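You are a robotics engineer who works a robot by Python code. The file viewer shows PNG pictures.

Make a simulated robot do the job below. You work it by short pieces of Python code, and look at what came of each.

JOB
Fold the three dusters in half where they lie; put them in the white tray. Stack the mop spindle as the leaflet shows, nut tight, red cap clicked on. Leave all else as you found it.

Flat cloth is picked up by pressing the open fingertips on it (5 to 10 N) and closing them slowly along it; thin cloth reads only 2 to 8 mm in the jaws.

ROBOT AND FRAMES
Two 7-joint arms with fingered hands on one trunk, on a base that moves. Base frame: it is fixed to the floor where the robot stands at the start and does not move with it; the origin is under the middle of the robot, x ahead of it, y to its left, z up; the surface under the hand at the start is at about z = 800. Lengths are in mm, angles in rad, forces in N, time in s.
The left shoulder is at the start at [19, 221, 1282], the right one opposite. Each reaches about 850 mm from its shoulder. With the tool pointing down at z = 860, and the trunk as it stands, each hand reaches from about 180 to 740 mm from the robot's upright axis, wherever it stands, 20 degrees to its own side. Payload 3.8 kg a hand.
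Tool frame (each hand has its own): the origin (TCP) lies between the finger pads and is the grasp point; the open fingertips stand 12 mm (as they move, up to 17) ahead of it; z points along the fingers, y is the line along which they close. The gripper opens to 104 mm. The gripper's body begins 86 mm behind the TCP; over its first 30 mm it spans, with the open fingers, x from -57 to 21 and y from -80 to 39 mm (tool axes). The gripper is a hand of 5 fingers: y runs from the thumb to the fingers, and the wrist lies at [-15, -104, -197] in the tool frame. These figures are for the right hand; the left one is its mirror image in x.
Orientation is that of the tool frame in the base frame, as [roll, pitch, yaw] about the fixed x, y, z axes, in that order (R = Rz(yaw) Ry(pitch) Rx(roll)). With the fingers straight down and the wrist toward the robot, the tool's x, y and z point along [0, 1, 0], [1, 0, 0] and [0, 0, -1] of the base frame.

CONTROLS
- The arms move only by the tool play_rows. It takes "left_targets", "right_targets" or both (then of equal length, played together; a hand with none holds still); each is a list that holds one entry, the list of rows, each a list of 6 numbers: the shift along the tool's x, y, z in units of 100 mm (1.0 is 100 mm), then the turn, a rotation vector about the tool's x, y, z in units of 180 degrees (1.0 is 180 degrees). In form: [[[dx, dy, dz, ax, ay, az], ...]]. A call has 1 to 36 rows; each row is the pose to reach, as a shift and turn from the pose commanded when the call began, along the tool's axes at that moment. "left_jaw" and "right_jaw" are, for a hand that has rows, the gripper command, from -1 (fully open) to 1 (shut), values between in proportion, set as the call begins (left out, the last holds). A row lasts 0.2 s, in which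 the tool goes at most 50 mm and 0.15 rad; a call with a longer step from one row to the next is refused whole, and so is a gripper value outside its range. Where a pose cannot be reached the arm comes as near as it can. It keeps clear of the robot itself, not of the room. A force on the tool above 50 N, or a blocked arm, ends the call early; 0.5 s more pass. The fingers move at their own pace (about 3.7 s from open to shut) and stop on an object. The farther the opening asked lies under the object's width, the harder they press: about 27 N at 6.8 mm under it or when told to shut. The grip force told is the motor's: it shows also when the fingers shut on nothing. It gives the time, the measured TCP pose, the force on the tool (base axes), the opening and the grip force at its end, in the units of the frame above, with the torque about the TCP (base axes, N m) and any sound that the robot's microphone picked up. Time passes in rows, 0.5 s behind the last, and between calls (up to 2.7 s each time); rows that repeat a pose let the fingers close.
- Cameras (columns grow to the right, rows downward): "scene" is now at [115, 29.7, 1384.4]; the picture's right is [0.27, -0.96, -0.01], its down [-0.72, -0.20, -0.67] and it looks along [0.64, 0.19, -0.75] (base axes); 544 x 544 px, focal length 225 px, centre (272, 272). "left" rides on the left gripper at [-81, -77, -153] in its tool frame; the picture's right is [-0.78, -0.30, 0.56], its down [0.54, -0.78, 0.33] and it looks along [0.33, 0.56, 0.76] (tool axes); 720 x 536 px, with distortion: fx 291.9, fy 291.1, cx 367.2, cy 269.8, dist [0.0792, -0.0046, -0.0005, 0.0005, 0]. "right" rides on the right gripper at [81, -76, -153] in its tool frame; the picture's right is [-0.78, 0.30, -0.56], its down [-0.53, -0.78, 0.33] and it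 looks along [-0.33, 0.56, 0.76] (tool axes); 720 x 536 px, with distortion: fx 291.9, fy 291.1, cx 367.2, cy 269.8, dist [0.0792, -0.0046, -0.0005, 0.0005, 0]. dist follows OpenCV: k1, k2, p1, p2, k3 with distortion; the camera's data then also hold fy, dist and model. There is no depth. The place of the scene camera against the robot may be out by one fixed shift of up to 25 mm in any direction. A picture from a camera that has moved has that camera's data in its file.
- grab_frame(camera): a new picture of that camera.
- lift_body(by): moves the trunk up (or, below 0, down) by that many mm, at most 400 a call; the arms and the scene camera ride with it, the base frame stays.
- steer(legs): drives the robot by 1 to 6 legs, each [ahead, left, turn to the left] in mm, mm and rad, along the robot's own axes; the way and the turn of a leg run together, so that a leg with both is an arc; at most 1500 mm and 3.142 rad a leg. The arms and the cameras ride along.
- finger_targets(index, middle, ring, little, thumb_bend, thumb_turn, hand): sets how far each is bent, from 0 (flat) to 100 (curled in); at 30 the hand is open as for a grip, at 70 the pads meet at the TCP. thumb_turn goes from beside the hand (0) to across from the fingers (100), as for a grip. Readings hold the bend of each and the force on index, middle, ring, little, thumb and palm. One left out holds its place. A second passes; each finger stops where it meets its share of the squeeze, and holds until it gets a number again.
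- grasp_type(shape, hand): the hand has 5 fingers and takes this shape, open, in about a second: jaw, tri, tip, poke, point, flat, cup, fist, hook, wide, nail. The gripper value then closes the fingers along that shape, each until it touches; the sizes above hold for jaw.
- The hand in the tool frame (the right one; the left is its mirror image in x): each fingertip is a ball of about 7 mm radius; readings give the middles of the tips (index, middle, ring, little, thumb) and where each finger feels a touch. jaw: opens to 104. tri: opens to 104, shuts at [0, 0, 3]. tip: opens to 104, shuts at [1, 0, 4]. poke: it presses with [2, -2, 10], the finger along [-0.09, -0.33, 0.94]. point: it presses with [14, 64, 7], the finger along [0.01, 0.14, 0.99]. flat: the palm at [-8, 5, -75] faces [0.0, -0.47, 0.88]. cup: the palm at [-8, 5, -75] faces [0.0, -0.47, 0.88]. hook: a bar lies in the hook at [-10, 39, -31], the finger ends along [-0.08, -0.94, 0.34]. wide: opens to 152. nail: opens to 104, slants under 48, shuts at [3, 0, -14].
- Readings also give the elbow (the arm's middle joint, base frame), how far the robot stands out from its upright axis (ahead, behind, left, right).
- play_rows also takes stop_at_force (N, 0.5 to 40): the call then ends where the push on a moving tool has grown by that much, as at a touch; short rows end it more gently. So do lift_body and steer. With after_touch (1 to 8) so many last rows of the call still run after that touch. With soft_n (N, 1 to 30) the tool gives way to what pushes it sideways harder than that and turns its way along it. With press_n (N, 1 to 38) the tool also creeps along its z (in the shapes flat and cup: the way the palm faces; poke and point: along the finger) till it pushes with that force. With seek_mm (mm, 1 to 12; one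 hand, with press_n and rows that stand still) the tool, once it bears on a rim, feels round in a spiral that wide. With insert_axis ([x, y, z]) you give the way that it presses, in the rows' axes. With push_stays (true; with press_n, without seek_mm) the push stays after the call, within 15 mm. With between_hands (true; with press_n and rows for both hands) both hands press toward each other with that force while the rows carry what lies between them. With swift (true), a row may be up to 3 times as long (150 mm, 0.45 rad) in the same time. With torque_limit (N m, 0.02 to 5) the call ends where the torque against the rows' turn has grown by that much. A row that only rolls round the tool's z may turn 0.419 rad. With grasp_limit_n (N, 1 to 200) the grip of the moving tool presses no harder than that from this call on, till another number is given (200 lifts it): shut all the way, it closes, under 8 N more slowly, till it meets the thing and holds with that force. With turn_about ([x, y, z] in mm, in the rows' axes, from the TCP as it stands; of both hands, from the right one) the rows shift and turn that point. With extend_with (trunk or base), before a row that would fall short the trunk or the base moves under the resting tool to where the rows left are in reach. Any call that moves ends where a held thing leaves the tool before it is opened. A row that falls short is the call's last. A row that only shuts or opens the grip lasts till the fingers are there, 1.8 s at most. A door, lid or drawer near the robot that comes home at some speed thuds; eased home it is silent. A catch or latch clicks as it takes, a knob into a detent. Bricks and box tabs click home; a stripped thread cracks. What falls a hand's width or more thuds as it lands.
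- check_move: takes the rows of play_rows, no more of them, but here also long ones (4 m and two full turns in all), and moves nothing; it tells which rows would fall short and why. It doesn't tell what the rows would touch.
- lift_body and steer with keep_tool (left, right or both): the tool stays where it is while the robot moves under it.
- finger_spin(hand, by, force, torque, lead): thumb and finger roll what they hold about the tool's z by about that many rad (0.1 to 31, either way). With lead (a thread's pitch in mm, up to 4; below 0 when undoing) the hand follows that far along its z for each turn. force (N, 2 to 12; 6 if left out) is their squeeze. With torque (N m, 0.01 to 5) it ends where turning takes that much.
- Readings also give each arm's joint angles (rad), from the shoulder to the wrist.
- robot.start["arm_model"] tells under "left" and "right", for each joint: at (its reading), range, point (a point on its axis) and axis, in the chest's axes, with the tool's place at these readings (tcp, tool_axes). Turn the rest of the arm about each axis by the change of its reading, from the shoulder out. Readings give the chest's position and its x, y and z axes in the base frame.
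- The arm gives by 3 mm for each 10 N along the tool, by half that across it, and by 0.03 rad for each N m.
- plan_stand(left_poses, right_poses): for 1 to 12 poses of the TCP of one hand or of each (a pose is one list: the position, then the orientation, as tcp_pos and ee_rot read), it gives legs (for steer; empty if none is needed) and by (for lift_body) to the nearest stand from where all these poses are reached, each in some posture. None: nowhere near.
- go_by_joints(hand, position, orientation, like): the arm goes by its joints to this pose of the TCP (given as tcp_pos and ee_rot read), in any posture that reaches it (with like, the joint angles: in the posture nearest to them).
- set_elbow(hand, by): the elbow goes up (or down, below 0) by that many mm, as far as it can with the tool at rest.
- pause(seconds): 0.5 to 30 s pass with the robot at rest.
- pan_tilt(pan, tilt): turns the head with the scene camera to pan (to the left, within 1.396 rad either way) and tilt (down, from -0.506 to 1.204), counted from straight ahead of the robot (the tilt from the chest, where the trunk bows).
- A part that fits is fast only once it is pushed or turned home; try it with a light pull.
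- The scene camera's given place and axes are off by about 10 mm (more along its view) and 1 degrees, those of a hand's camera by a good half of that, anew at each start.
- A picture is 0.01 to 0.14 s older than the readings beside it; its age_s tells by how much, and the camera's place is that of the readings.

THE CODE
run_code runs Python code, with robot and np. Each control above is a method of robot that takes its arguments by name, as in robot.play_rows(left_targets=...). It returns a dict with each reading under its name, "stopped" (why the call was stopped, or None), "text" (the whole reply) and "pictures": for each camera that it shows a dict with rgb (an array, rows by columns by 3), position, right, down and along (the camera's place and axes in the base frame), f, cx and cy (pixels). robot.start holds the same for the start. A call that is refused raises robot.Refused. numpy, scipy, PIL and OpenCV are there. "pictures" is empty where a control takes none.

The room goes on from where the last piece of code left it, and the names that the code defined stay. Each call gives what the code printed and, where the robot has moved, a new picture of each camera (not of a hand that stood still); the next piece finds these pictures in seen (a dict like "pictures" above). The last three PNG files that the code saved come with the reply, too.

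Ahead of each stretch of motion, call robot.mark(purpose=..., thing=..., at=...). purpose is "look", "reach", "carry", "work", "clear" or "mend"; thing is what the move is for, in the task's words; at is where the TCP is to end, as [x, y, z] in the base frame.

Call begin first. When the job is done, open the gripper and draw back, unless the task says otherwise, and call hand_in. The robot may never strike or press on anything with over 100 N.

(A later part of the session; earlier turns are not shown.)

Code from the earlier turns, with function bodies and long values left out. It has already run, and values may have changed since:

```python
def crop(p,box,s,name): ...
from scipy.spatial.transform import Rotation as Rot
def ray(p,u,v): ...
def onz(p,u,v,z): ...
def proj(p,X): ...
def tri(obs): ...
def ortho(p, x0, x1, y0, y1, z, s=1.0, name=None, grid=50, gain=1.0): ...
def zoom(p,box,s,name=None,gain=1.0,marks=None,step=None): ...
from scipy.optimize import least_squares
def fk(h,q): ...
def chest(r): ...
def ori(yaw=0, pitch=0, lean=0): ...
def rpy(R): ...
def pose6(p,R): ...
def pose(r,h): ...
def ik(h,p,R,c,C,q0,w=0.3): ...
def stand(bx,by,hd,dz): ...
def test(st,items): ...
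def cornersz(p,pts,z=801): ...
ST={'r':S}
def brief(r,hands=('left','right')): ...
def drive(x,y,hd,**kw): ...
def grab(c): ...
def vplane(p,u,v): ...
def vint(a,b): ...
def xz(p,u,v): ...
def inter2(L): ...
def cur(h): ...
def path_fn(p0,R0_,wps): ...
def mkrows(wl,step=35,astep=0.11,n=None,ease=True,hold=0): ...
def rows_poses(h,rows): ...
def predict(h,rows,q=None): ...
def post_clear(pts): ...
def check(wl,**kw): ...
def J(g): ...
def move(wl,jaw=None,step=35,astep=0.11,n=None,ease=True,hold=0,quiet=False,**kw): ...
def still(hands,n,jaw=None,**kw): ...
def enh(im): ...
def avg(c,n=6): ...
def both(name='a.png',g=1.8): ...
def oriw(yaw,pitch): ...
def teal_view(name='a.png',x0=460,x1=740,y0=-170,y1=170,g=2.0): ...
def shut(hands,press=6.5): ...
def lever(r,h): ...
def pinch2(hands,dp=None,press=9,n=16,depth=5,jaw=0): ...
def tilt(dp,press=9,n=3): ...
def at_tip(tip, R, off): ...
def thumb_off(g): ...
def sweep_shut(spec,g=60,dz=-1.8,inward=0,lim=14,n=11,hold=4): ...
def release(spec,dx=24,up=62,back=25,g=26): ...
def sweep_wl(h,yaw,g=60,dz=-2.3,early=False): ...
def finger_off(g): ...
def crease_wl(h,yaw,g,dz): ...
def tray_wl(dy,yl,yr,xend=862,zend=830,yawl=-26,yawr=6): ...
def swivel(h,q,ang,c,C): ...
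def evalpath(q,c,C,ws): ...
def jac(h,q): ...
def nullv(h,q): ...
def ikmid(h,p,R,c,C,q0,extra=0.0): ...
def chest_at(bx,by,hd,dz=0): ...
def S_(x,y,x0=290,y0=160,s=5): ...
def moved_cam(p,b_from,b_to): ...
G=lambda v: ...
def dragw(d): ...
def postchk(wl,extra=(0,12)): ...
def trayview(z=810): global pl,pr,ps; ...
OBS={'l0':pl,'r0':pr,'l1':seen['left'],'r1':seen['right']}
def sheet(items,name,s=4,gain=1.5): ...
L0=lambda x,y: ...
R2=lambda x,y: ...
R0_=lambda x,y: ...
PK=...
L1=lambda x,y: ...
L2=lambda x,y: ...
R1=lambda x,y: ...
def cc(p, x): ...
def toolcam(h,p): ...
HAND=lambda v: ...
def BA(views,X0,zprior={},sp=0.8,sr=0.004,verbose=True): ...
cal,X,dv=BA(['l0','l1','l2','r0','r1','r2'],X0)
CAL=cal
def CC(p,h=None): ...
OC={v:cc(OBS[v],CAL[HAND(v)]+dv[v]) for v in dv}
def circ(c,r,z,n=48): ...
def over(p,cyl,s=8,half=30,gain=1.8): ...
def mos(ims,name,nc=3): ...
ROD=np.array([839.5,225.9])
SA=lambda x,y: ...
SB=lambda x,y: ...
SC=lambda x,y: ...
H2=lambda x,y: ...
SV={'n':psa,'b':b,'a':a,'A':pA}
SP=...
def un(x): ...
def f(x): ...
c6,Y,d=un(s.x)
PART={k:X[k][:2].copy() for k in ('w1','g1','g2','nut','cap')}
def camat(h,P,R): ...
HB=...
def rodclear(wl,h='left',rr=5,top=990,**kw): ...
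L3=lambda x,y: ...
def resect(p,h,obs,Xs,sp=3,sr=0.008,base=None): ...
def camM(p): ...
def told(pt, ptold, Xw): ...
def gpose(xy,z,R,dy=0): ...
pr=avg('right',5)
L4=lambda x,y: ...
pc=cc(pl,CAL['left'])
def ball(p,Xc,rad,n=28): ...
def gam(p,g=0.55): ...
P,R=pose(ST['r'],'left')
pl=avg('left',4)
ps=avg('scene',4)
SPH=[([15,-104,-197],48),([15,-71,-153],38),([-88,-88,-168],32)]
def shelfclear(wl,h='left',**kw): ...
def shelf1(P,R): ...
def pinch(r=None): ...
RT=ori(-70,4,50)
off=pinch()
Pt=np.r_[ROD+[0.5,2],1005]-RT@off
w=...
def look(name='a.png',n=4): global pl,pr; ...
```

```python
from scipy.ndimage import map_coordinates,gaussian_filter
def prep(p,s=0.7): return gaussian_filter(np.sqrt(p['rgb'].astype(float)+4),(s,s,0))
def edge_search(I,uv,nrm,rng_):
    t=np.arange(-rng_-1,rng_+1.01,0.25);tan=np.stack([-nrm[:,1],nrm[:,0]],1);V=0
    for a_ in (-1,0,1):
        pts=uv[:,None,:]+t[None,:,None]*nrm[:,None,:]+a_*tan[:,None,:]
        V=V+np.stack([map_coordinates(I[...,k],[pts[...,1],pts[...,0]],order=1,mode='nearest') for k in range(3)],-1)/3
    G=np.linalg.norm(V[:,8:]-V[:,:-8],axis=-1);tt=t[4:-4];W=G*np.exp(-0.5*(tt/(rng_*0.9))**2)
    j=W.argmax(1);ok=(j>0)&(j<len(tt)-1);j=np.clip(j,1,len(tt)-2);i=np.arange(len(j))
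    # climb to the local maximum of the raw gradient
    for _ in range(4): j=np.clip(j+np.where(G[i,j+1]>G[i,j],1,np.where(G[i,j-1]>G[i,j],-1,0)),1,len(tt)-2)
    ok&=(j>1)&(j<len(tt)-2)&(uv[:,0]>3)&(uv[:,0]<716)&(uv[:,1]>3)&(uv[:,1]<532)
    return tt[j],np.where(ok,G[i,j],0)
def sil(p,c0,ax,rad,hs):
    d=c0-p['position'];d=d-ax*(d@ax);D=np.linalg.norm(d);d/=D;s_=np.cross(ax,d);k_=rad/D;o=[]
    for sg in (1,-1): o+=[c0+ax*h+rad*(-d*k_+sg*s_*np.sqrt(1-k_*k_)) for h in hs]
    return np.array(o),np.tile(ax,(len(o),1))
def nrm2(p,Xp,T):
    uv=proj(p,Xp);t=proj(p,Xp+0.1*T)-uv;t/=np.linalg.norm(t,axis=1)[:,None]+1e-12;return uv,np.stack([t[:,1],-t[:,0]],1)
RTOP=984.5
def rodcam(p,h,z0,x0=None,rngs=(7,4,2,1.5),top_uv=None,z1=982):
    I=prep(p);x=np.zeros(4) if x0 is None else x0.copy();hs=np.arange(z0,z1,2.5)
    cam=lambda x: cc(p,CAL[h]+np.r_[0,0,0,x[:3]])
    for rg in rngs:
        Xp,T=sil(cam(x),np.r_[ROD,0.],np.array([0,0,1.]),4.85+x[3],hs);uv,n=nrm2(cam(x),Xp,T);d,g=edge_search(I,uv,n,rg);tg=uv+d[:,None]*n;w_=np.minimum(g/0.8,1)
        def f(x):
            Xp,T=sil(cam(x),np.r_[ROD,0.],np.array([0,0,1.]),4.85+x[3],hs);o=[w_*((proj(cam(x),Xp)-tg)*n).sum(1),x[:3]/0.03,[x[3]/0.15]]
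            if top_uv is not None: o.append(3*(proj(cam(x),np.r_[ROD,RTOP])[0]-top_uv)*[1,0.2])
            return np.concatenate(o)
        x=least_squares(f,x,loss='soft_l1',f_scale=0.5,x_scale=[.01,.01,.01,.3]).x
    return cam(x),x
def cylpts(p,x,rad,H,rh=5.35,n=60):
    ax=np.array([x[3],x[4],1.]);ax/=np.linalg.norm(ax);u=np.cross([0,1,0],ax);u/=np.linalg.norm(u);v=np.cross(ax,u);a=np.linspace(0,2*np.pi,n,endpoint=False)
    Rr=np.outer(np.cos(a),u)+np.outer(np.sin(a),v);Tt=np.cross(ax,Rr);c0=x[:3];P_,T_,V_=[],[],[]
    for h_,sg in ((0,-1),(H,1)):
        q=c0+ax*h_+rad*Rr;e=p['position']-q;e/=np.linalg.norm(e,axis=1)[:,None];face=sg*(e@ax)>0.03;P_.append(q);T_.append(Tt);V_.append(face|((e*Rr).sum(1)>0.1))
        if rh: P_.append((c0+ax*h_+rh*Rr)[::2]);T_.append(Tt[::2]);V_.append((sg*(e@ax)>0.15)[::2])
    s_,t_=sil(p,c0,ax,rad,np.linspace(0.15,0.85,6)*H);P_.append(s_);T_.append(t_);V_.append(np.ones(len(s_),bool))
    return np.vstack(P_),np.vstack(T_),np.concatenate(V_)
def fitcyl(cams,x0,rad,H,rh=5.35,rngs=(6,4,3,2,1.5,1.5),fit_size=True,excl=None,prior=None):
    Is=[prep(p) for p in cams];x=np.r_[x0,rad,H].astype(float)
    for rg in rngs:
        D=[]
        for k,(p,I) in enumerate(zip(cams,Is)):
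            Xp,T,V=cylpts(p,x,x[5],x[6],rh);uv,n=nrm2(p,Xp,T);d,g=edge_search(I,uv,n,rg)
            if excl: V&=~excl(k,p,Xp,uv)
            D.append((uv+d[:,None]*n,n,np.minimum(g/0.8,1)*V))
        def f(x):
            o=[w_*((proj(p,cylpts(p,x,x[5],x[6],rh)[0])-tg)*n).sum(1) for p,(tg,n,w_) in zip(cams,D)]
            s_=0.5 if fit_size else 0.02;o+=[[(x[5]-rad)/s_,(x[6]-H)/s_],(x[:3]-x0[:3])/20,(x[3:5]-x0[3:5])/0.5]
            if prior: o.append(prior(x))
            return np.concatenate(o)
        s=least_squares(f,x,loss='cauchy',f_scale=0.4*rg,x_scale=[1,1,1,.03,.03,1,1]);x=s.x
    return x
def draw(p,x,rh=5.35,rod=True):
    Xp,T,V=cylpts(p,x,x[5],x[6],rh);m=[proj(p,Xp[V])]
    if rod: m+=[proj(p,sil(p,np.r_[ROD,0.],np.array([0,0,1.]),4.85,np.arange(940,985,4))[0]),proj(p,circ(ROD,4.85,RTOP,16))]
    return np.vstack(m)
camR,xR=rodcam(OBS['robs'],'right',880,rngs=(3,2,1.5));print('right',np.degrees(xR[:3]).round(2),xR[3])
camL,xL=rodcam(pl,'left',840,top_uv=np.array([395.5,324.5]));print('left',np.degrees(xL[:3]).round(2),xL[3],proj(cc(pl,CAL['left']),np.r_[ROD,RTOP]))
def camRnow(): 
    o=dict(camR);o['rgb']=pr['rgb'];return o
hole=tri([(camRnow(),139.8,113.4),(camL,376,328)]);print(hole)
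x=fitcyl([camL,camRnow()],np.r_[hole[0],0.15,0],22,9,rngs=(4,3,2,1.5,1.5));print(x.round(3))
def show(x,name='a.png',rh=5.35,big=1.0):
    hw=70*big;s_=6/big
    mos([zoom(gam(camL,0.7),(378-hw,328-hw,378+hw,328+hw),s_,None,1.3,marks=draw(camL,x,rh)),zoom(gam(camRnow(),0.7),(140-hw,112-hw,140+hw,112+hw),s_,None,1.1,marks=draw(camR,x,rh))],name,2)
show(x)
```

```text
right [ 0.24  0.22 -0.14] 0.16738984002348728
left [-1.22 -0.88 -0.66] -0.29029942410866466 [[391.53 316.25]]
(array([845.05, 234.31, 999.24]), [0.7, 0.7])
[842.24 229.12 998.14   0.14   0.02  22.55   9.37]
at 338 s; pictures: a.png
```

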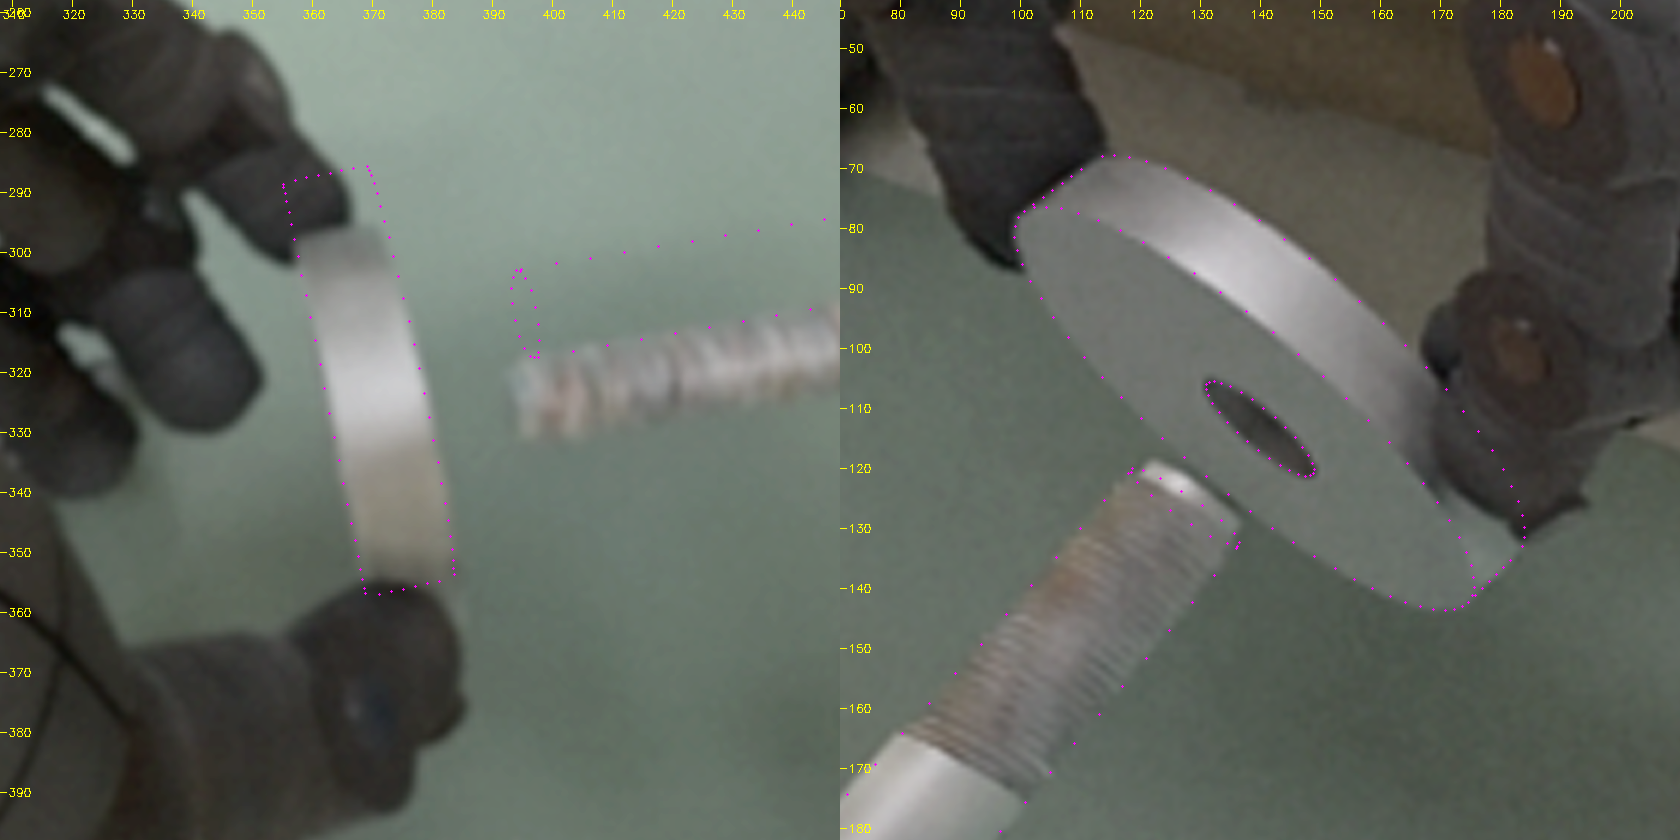

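```python
X['rodtop']=np.r_[ROD,RTOP]
_,x6,res=resect(pl,'left',{'bFR':(559.7,261.5),'bNR':(642,227),'bFL':(592.3,339),'bNL':(699.5,330),'rodtop':(396,324.2)},X);print(x6[:3].round(1),np.degrees(x6[3:]).round(2),res.round(1))
XL6=x6.copy()
def rodcam(p,h,z0,base,top_uv=None,rngs=(2.5,1.5,1.5),z1=980):
    I=prep(p);x=np.zeros(4);hs=np.arange(z0,z1,2.5);Z=np.array([0,0,1.])
    cam=lambda x: cc(p,CAL[h]+base+np.r_[0,0,0,x[:3]])
    if top_uv is not None: x[:3]=least_squares(lambda y: np.r_[proj(cam(y),X['rodtop'])[0]-top_uv,y*[1,1,300]],x[:3]).x
    for rg in rngs:
        Xp,T=sil(cam(x),np.r_[ROD,0.],Z,4.85+x[3],hs);uv,n=nrm2(cam(x),Xp,T);d,g=edge_search(I,uv,n,rg);tg=uv+d[:,None]*n;w_=np.minimum(g/0.8,1)*np.where(Xp[:,2]>940,1,0.5)
        def f(x):
            Xp,T=sil(cam(x),np.r_[ROD,0.],Z,4.85+x[3],hs);o=[w_*((proj(cam(x),Xp)-tg)*n).sum(1),x[:3]/0.01,[x[3]/0.1]]
            if top_uv is not None: o.append(2*(proj(cam(x),X['rodtop'])[0]-top_uv))
            return np.concatenate(o)
        x=least_squares(f,x,loss='soft_l1',f_scale=0.5,x_scale=[.01,.01,.01,.3]).x
    return cam(x),x
camL,xL=rodcam(pl,'left',850,XL6,np.array([396,324.2]));print(np.degrees(xL[:3]).round(2),xL[3])
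def thumbex(k,p,Xp,uv):
    if k!=0: return np.zeros(len(uv),bool)
    P,R=pose(ST['r'],'left');t=P+R@np.array(ST['r']['left_fingertips'][4]);u0=proj(cc(pl,CAL['left']),t)[0]
    return np.linalg.norm(uv-u0-[2,1],axis=1)<17
x=fitcyl([camL,camRnow()],np.array([841,227,998,0.14,0.02]),22.3,9.2,rngs=(4,3,2,1.5,1.5),excl=thumbex);print(x.round(3),'offset',(x[:2]-ROD).round(2))
show(x)
```

```text
[-4.9 -0.5 -0.4] [ 1.4   0.53 -0.96] [ 0.1  0.3  1.   0.4  0.4 -0.2 -0.7 -0.8 -0.6  0.5]
[ 0.04 -0.08  0.24] 0.13622444603102735
[840.84 226.9  997.32   0.14   0.01  22.34   9.32] offset [1.33 1.  ]
at 338 s; pictures: a.png
```

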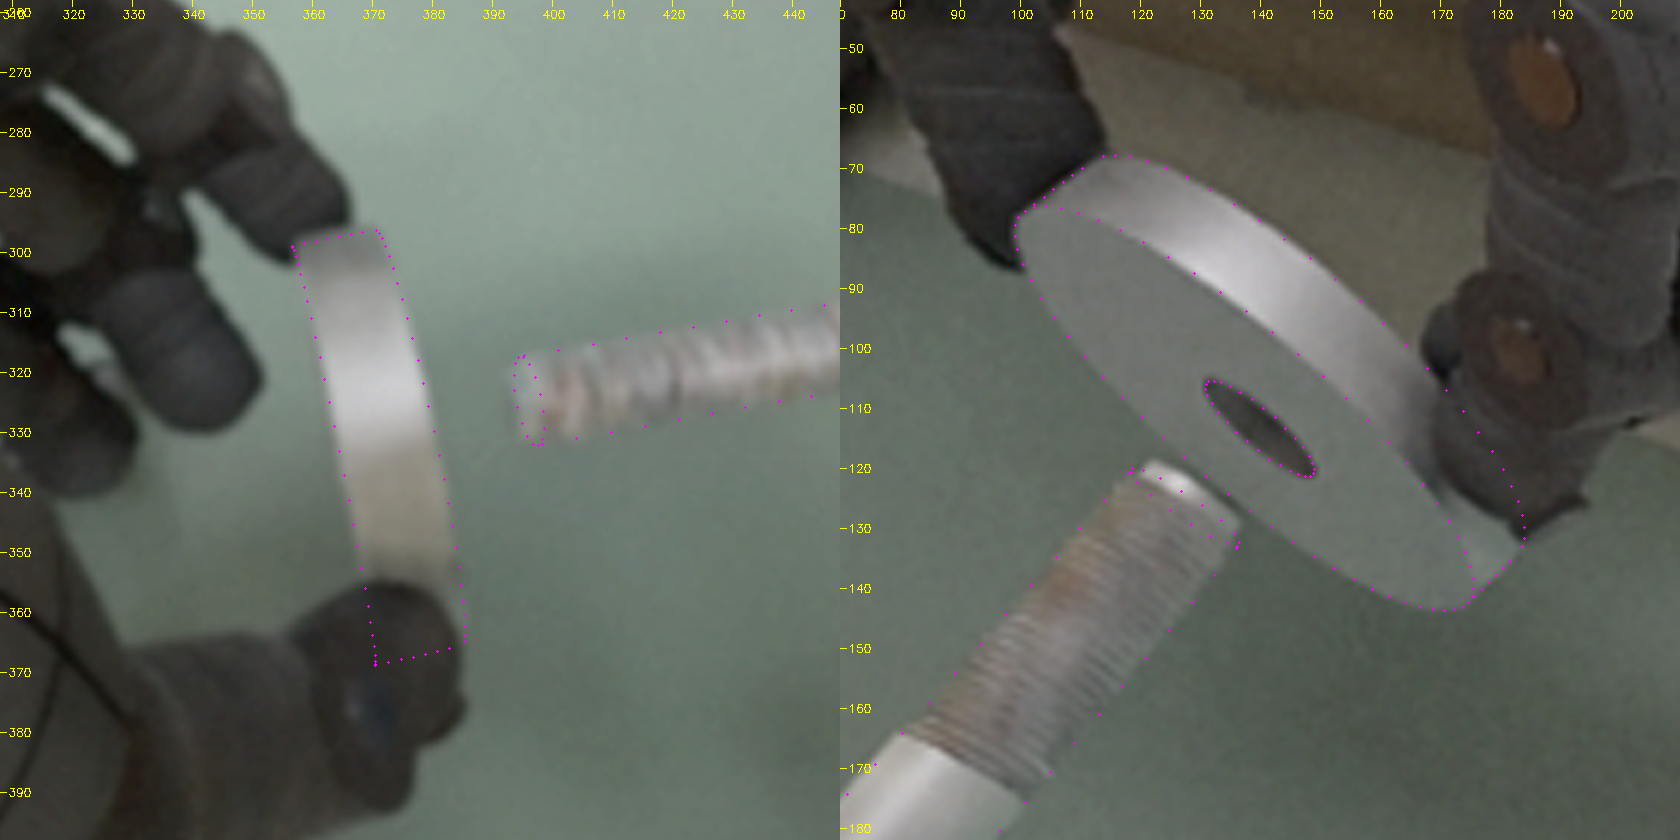

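```python
def aligned(x,zb,frac=0.9):
    # told pose of the TCP that puts the part's bottom centre on the rod axis at height zb, levelled
    P,R=pose(ST['r'],'left');cb=told(camL,cc(pl,CAL['left']),x[:3])[0]
    ax=np.array([x[3],x[4],1.]);ax/=np.linalg.norm(ax);rv=np.cross(ax,[0,0,1]);Q=Rot.from_rotvec(rv*frac).as_matrix()
    return cb+(np.r_[ROD,zb]-x[:3])+Q@(P-cb),Q@R
robot.mark(purpose="carry",thing="washer",at=[836,230,832])
Pa,Ra=aligned(x,990);print(Pa)
move({'left':[(Pa,Ra)]},n=3,quiet=True)
F0=np.array(ST['r']['left_wrist_force']);print(F0,pose(ST['r'],'left')[0])
move({'left':[(pose(ST['r'],'left')[0]+[0,0,-22],pose(ST['r'],'left')[1])]},n=4,ease=False,stop_at_force=3)
look()
```

```text
[ 833.31  230.1  1002.3 ]
[-0.8  0.3 -2.6] [ 833.3  229.7 1001.7]
t 341.0 stopped: None | base [212.4, 294.5, -0.203] chest [217.4, 296.2, 1170.3]
  left [833.9, 229.7, 979.8] [2.957, -0.985, 0.493] F [-0.8, 0.7, -2.1] T [-0.06, -0.17, -0.04] gap 27.2 grip 7.3 ff [7.4, 0.0, 0.0, 0.0, 7.5, 0.0] el [576.9, 575.0, 1233.1]
  * left_touch : [[-5.4, 23.4, 5.7], None, None, None, [0.3, -18.0, 4.3]]
  * left joints allow a turn about the tool's z of : [0.698, -2.967]
  * stops so far : 1
at 341 s; pictures: scene, left, a.png
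```

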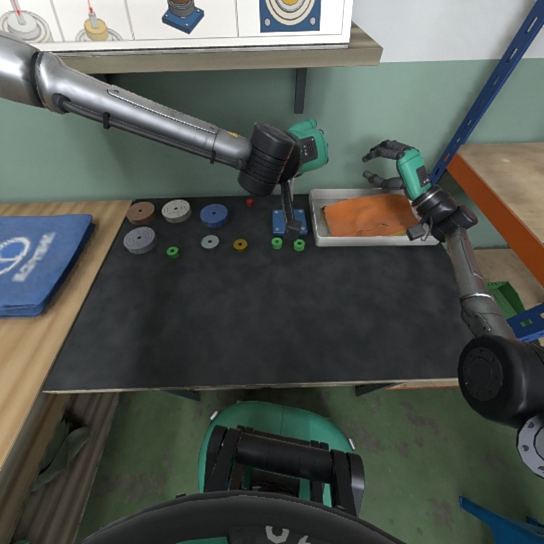

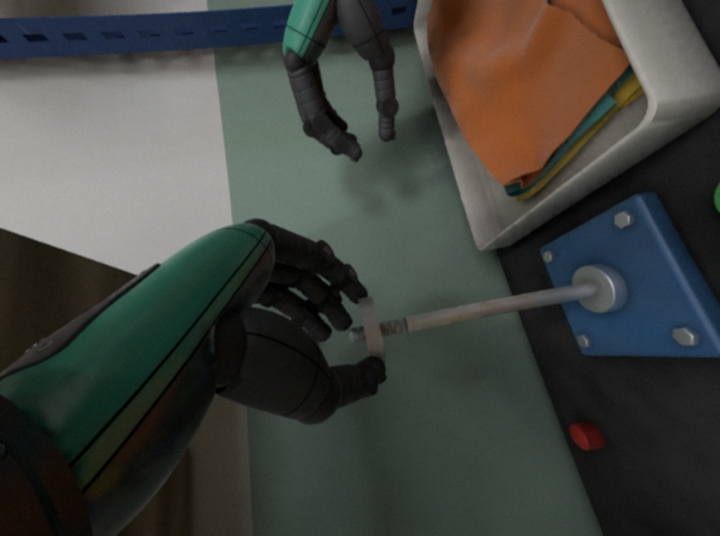

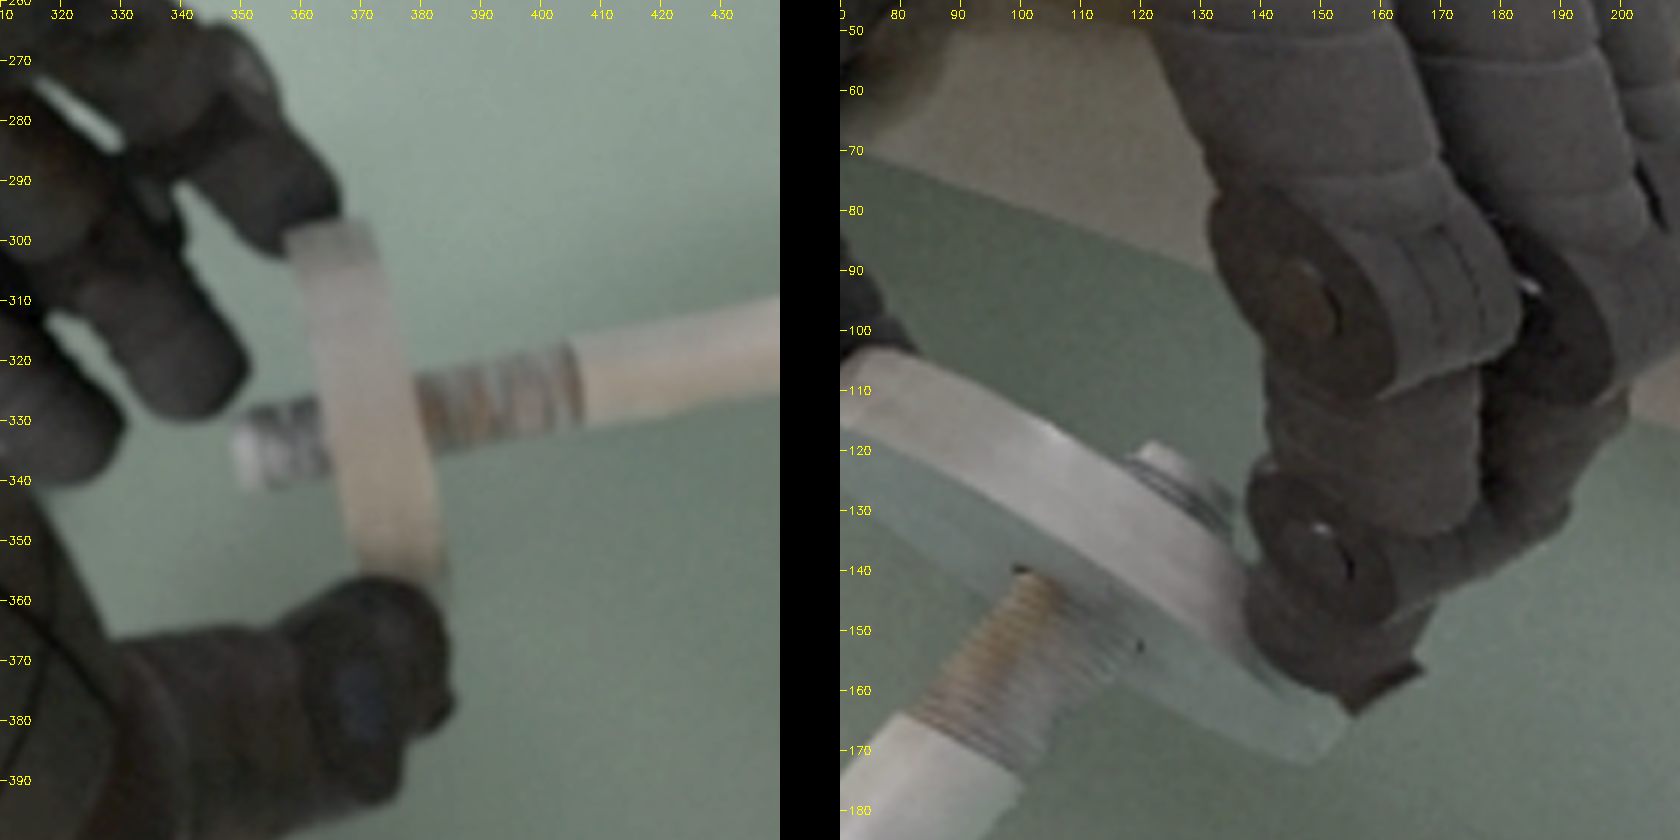

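```python
P,R=pose(ST['r'],'left')
move({'left':[(P+[1.0,1.8,-141],R)]},n=9)
pl=grab('left');i1=zoom(gam(pl,0.7),(310,260,440,400),6,None,1.3)
P,R=pose(ST['r'],'left')
move({'left':[(P+[0,0,-12],R)]},n=4,ease=False,stop_at_force=2)
pl=grab('left');i2=zoom(gam(pl,0.7),(310,260,440,400),6,None,1.3);mos([i1,i2],'a.png',2)
```

```text
t 343.3 stopped: None | base [212.4, 294.5, -0.203] chest [217.0, 296.1, 1171.2]
  left [834.1, 231.3, 839.8] [2.96, -0.987, 0.485] F [-0.5, -1.5, -1.4] T [-0.06, -0.14, -0.1] gap 27.8 grip 8.2 ff [8.0, 1.2, 0.1, 0.5, 7.7, 0.1] el [589.9, 547.0, 1146.1]
  * left_touch : [[-4.8, 24.0, 5.9], [11.2, 9.4, 2.3], None, [41.8, 13.8, -16.0], [0.4, -17.0, 3.7]]
  * left joints allow a turn about the tool's z of : [0.698, -2.793]
  * stops so far : 1
t 344.7 stopped: stopped in row 4 (left hand): the force on the tool changed by as much as was asked; the commanded pose now lies on the row's line, as far along as the tool got | base [212.4, 294.5, -0.203] chest [217.0, 295.9, 1171.2]
  left [834.0, 231.1, 833.2] [2.963, -0.987, 0.483] F [-1.1, -2.2, -1.7] T [0.0, -0.13, -0.04] gap 28.9 grip 12.4 ff [10.6, 1.7, 0.1, 1.1, 11.1, 0.0] el [589.2, 545.9, 1141.1]
  * left_touch : [[-5.4, 23.8, 4.8], [11.5, 9.8, 2.0], None, [41.6, 12.8, -15.2], [1.0, -17.1, 3.7]]
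  * left joints allow a turn about the tool's z of : [0.698, -2.618]
  * stops so far : 1
  * stopped in row 4 (left hand) : the force on the tool changed by as much as was asked; the commanded pose now lies on the row's line, as far along as the tool got
at 345 s; pictures: scene, left, a.png
```

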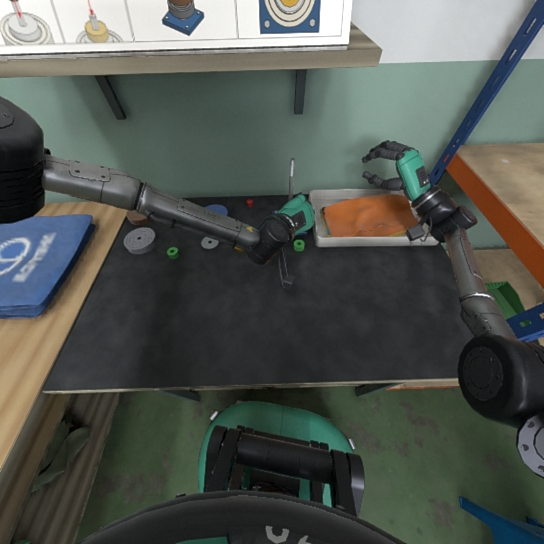

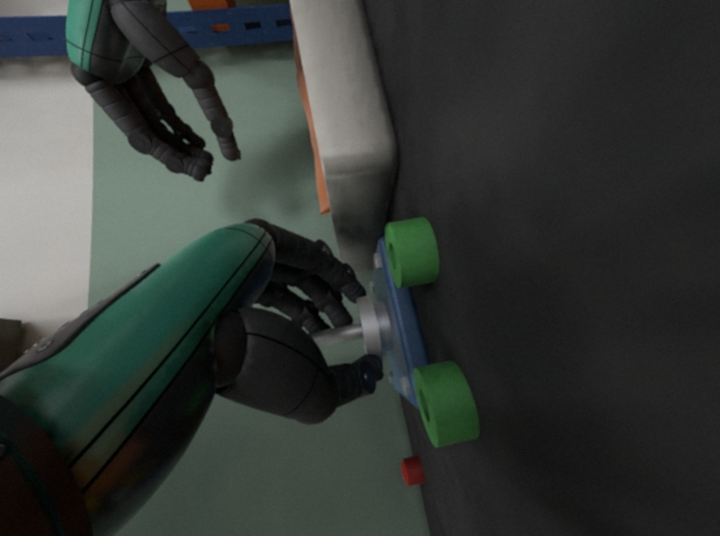

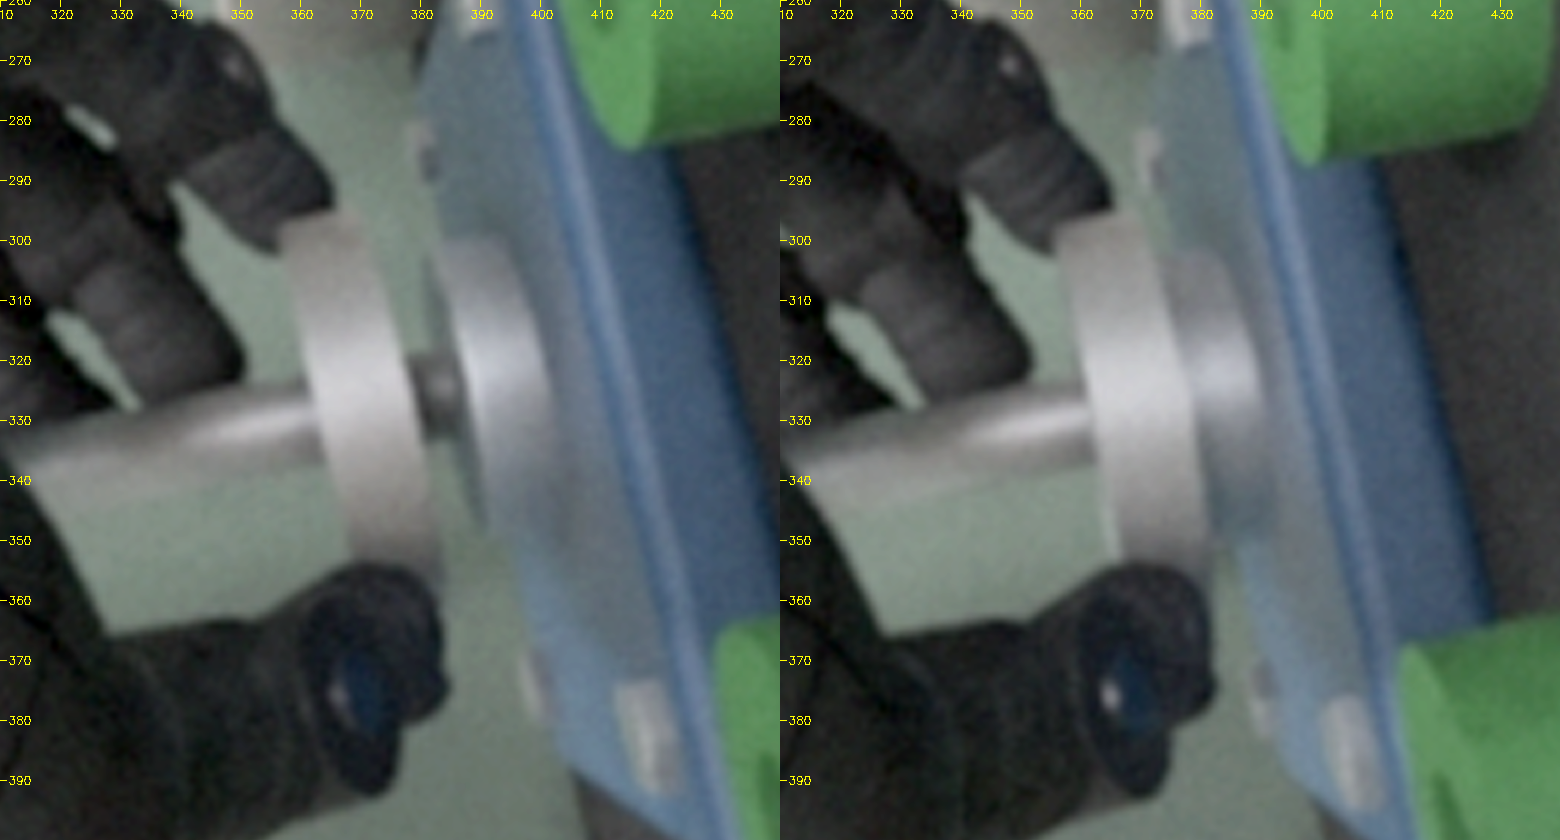

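```python
Ptop,Rtop=np.array([836.5,231.3,1010.4]),Rot.from_euler('xyz',[3.036,-0.87,0.426]).as_matrix()
ct=camat('left',Ptop,Rtop);ax=np.array([x[3],x[4],1.]);ax/=np.linalg.norm(ax)
cw=told(camL,ct,x[:3]+ax*4.6)[0];tc=Rtop.T@(cw-Ptop);print('washer centre in tool',tc.round(1),'rel pinch (base)',(Rtop@(tc-np.array([-2.3,2.9,5.0]))).round(1))
# blue disc from resected hand views
v3,_,_=resect(OBS['l3'],'left',PK['l3'],X);v4,_,_=resect(OBS['l4'],'left',PK['l4'],X)
sca=cc(avg('scene',10),CAL['scene'])
flat=lambda x:np.r_[x[3:5]/0.002,(x[2]-798)/0.3]
xb=fitcyl([v3,v4,OC['r2'],sca],np.r_[Y['blue'][:2],798,0,0],36,18,rngs=(14,10,7,4,3,2,1.5),prior=flat);print('blue',xb.round(1))
mos([zoom(gam(v3),(420,420,560,536),4,None,1.2,marks=draw(v3,xb,rod=False)),zoom(gam(v4),(410,410,610,536),3,None,1.2,marks=draw(v4,xb,rod=False)),zoom(gam(OC['r2']),(190,0,300,50),5,None,1.2,marks=draw(OC['r2'],xb,rod=False)),zoom(sca,(190,195,240,235),11,None,1.2,marks=draw(sca,xb,rod=False))],'a.png',2)
```

```text
washer centre in tool [-3.8  0.6 10.5] rel pinch (base) [ 2.4  3.  -4.8]
blue [873.7 434.3 798.4  -0.   -0.   39.1  17.4]
at 345 s; pictures: a.png
```

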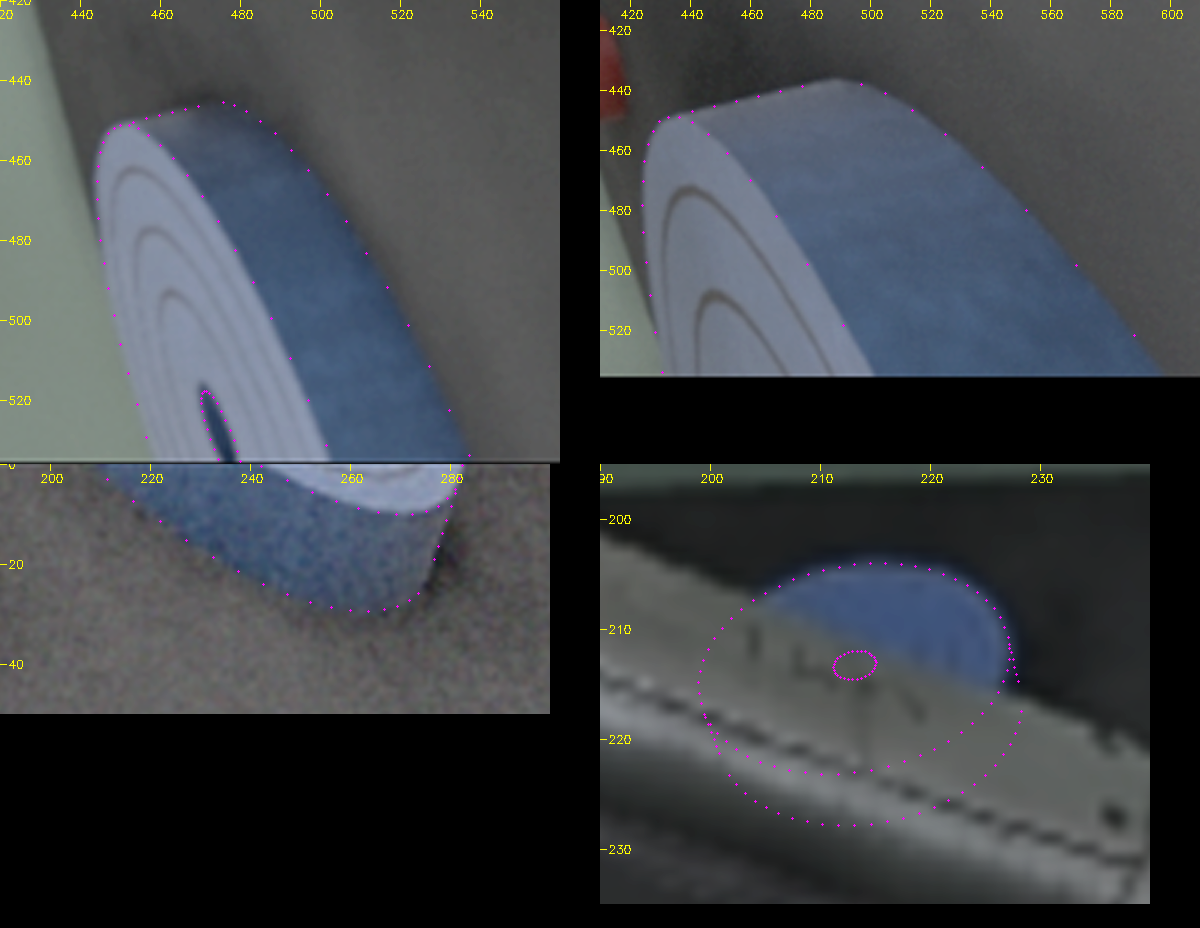

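```python
def move2(wl,pre=0,jaw=None,step=35,astep=0.11,n=None,ease=True,hold=0,quiet=False,**kw):
    rows=mkrows(wl,step,astep,n,ease,hold);a={h+'_targets':[[[0]*6]*pre+v] for h,v in rows.items()}
    if jaw is not None:
        for h in rows: a[h+'_jaw']=J(jaw)
    r=robot.play_rows(**a,**kw)
    if quiet: ST['r']=r
    else: brief(r,tuple(wl))
    return r
PART['blue']=xb[:2].copy()
for k in ('grey','brown','white'): PART[k]=onz(cc(SV['A'],c6+d['A']) if k=='grey' else cc(SV['b'],c6+d['b']),*(SP['A'] if k=='grey' else SP['b'])[k],815.8)[:2];print(k,PART[k].round(1))
PART['w2']=np.array([776.8,435.5])
MID=np.array([-2.7,0,4.7]);BENCH=798.3
RD=ori(-50,3.6,50);P,R=pose(ST['r'],'left')
Pg=gpose(PART['grey']+[0,3],BENCH+10.5,RD)
w={'left':[(P+[-22,-8,6],R),([755,215,868],ori(-68,4,53)),([715,330,885],ori(-60,4,51)),([735,520,885],ori(-52,3.6,50)),(Pg+[-22,-18,48],RD)]}
check(w,step=38)
```

```text
grey [789.3 614.8]
brown [896.1 643.4]
white [899.6 543.2]
18 rows; every row is in reach
left fingertips at the last pose, as now bent (base frame): [[782.0, 578.0, 856.0], [781.0, 593.0, 868.0], [787.0, 600.0, 883.0], [788.0, 601.0, 903.0], [753.0, 618.0, 858.0]]
  left maxerr 0.0 q [ 2.02  1.63 -2.46  2.16 -0.12 -0.64  0.62] elbow [ 367.  789. 1146.] post 441
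at 345 s; pictures: scene
```

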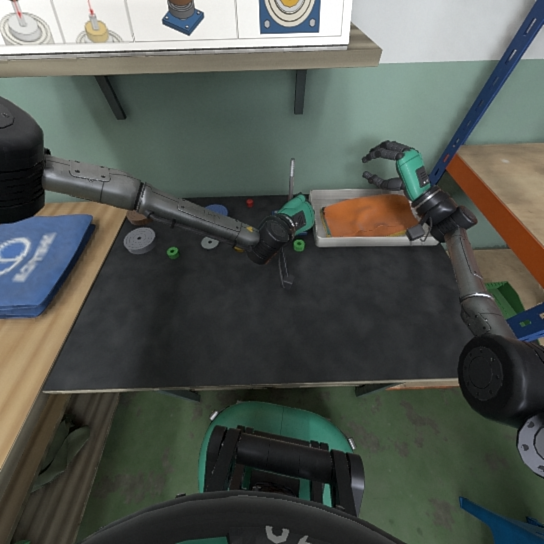

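```python
robot.mark(purpose="reach",thing="grey disc",at=[float(v) for v in Pg])
move2(w,pre=4,jaw=98,step=34,grasp_limit_n=20)
def benchfit(name,rad,H,xy,rngs=(12,8,6,4,3,2,1.5),big=1.0,rh=5.35):
    global pl,pc
    pl=avg('left',5);pc=cc(pl,CAL['left'])
    x=fitcyl([pc],np.r_[xy,BENCH,0,0],rad,H,rh,rngs=rngs,fit_size=False,prior=lambda x:x[3:5]/0.03)
    m=proj(pc,x[:3]+[0,0,H/2])[0];hw=int(291*rad/np.linalg.norm(x[:3]-pc['position'])*1.5+10)
    zoom(gam(pl,0.6),(m[0]-hw,m[1]-hw,m[0]+hw,m[1]+hw),420/hw,name,1.3,marks=draw(pc,x,rh,rod=False));print('fit',x.round(3));return x
xg=benchfit('a.png',39.3,17.6,PART['grey']+[0,3])
```

```text
t 351.8 stopped: None | base [212.4, 294.5, -0.203] chest [216.8, 296.4, 1171.6]
  left [764.9, 600.1, 860.9] [3.039, -0.867, 0.78] F [-1.1, 0.5, -0.9] T [-0.01, -0.19, -0.06] gap 93.9 grip 0.0 ff [0.1, 0.0, 0.0, 0.1, 0.0, 0.0] el [370.0, 788.9, 1152.0]
  * left joints allow a turn about the tool's z of : [4.014, -1.745]
  * stops so far : 1
fit [792.33 617.83 795.95   0.    -0.    39.3   17.6 ]
at 352 s; pictures: scene, left, a.png
```

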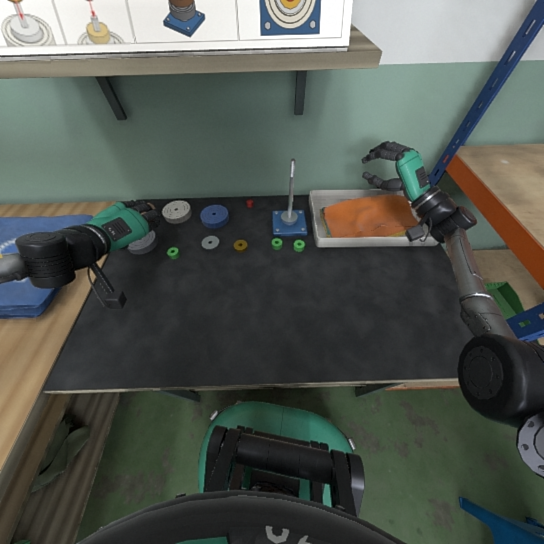

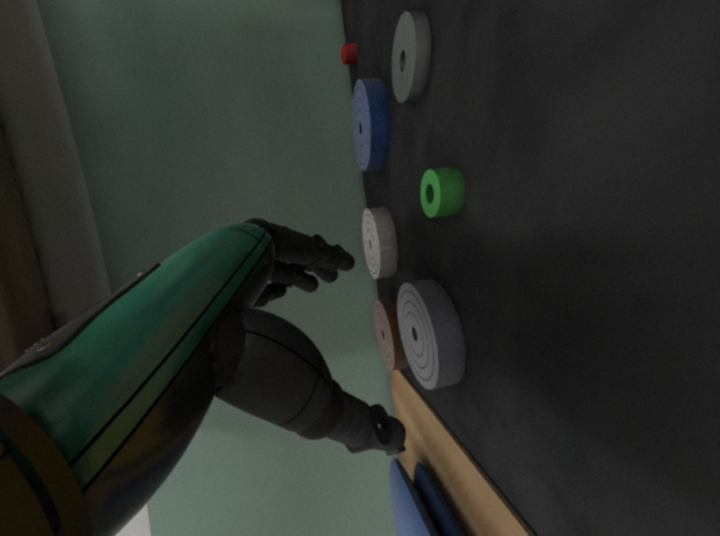

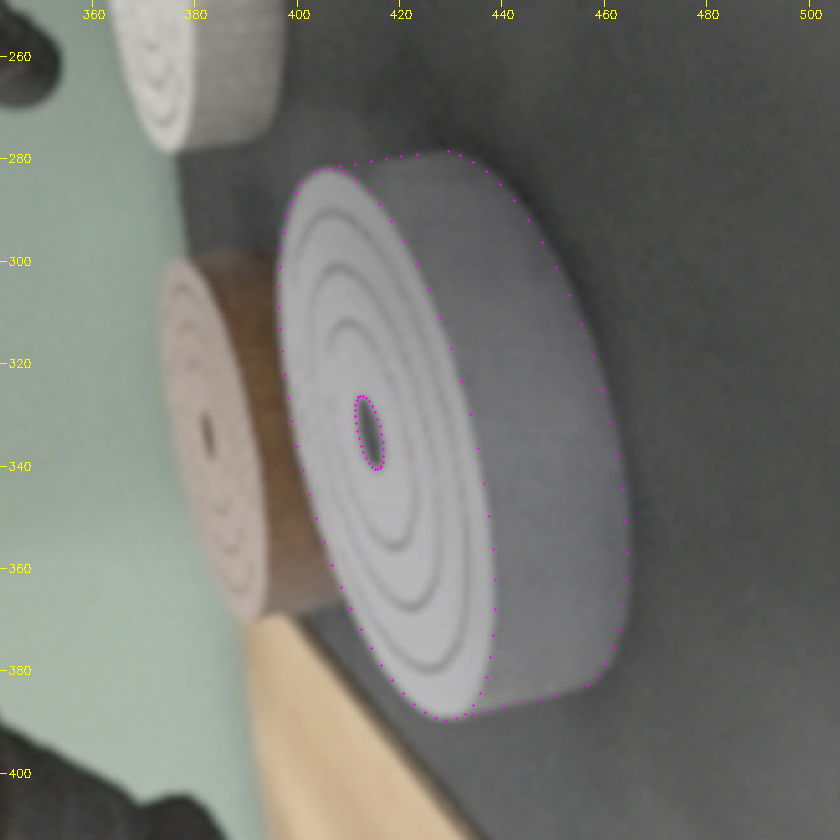

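```python
Pg=gpose(xg[:2],xg[2]+1.5+10.5,RD)
move({'left':[(Pg+[-5,-4,20],RD),(Pg,RD)]},n=5)
r=brief(robot.finger_targets(hand='left',index=56,thumb_bend=56),('left',));print(r['left_fingertips'],r['left_bend'])
pl=grab('left');zoom(gam(pl,0.6),(290,240,450,440),4,'a.png',1.3)
```

```text
t 353.1 stopped: None | base [212.4, 294.5, -0.203] chest [216.9, 296.4, 1171.6]
  left [790.4, 616.8, 813.6] [3.051, -0.876, 0.771] F [-0.3, 0.4, -0.9] T [-0.01, -0.12, -0.06] gap 93.9 grip 0.0 ff [0.1, 0.1, 0.1, 0.1, 0.0, 0.0] el [406.2, 778.0, 1144.1]
  * left joints allow a turn about the tool's z of : [0.175, -2.618]
  * stops so far : 1
t 354.4 stopped: None | base [212.4, 294.5, -0.203] chest [216.4, 296.4, 1171.6]
  left [790.1, 617.0, 814.6] [3.051, -0.876, 0.771] F [-0.5, 1.1, 1.5] T [-0.01, -0.12, -0.07] gap 69.9 grip 14.8 ff [13.7, 0.0, 0.1, 0.1, 16.6, 0.0] el [406.2, 778.0, 1144.1]
  * left_mean force : [-0.65, 1.02, 0.2]
  * left_touch : [[-9.9, 47.0, -10.9], None, None, None, [-4.6, -25.8, 2.7]]
  * right_mean force : [-1.76, 0.32, 1.66]
  * stops so far : 1
[[-8.3, 54.7, 4.1], [10.4, 55.3, 3.9], [26.8, 56.0, -0.4], [42.9, 53.5, -18.8], [-4.0, -29.6, 3.9]] [33.0, 32.0, 32.0, 33.0, 55.0, 97.0]
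at 354 s; pictures: scene, left, a.png
```

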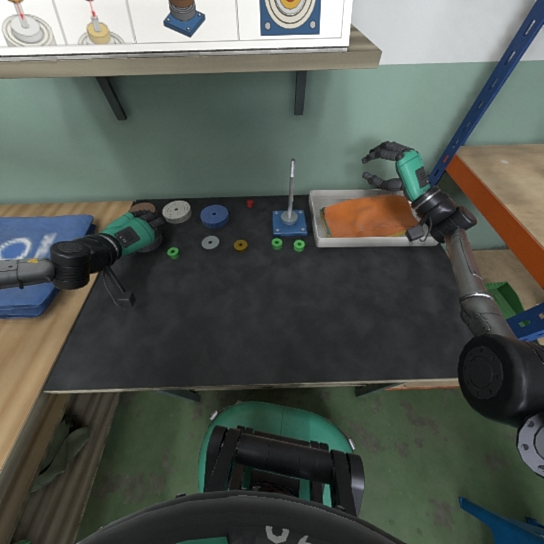

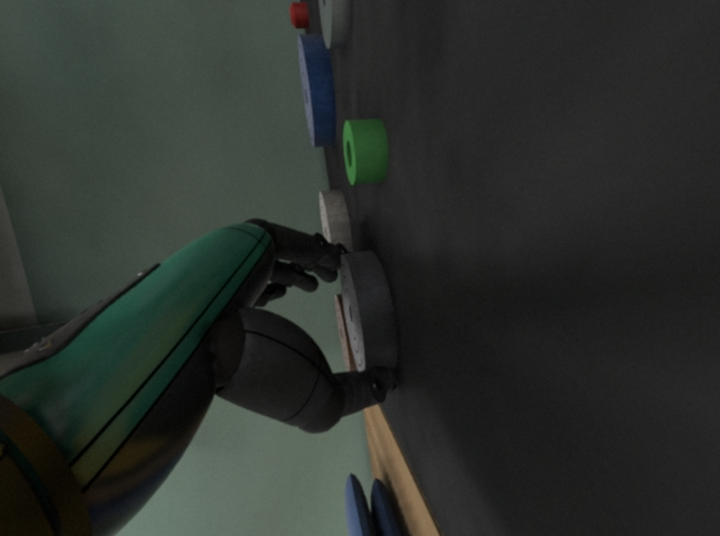

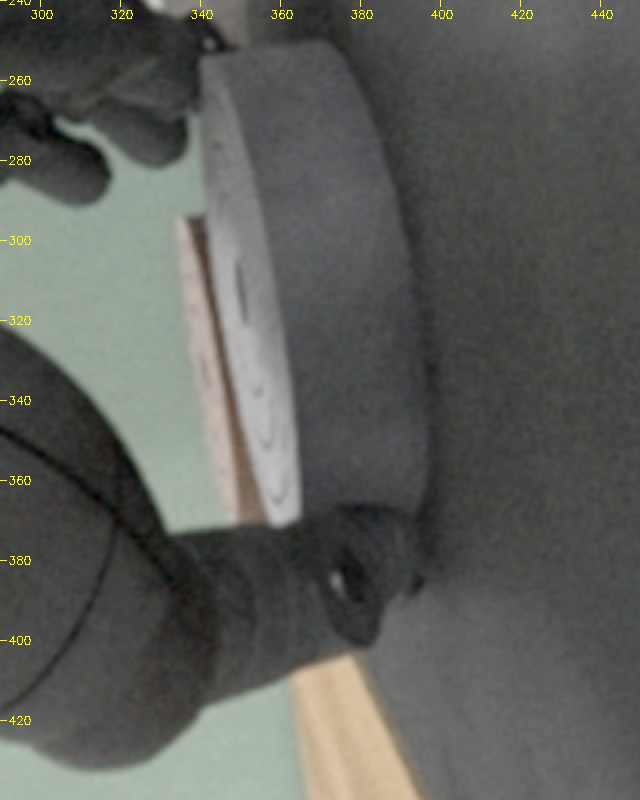

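```python
def inhand(x,H):
    P,R=pose(ST['r'],'left');yaw=np.degrees(np.arctan2(R[1,1],R[0,1]));Yd=np.array([np.cos(np.radians(yaw)),np.sin(np.radians(yaw)),0]);Fd=np.array([-Yd[1],Yd[0],0]);M=np.stack([Fd,Yd,[0,0,1]])
    print('part centre (f,y,up) from TCP',(M@(x[:3]+[0,0,H/2]-P)).round(1),'tilt f,y',(M[:2,:2]@x[3:5]).round(3))
    for k,t in enumerate(ST['r'].get('left_touch',[])):
        if t: print('  touch',k,(M@R@np.array(t)).round(1),'tip',(M@R@np.array(ST['r']['left_fingertips'][k])).round(1))
pl=avg('left',5);pc=cc(pl,CAL['left'])
x=fitcyl([pc],np.r_[xg[:2]+12*ori(-50)[:2,1],xg[2],0,0],39.3,17.6,rngs=(8,6,4,3,2,1.5),fit_size=False,prior=lambda x:x[3:5]/0.05,excl=thumbex);print(x.round(2));inhand(x,17.6)
zoom(gam(pl,0.6),(290,230,450,430),4,'a.png',1.3,marks=draw(pc,x,rod=False))
```

```text
[793.51 606.97 798.34   0.01  -0.01  39.3   17.6 ]
part centre (f,y,up) from TCP [-3.9  9.9 -7.5] tilt f,y [0.   0.02]
  touch 0 [-14.7  47.    2.1] tip [-2.1 55.1 -5.8]
  touch 4 [ -0.9 -25.5  -6.7] tip [  0.4 -29.2  -7.3]
at 354 s; pictures: a.png
```

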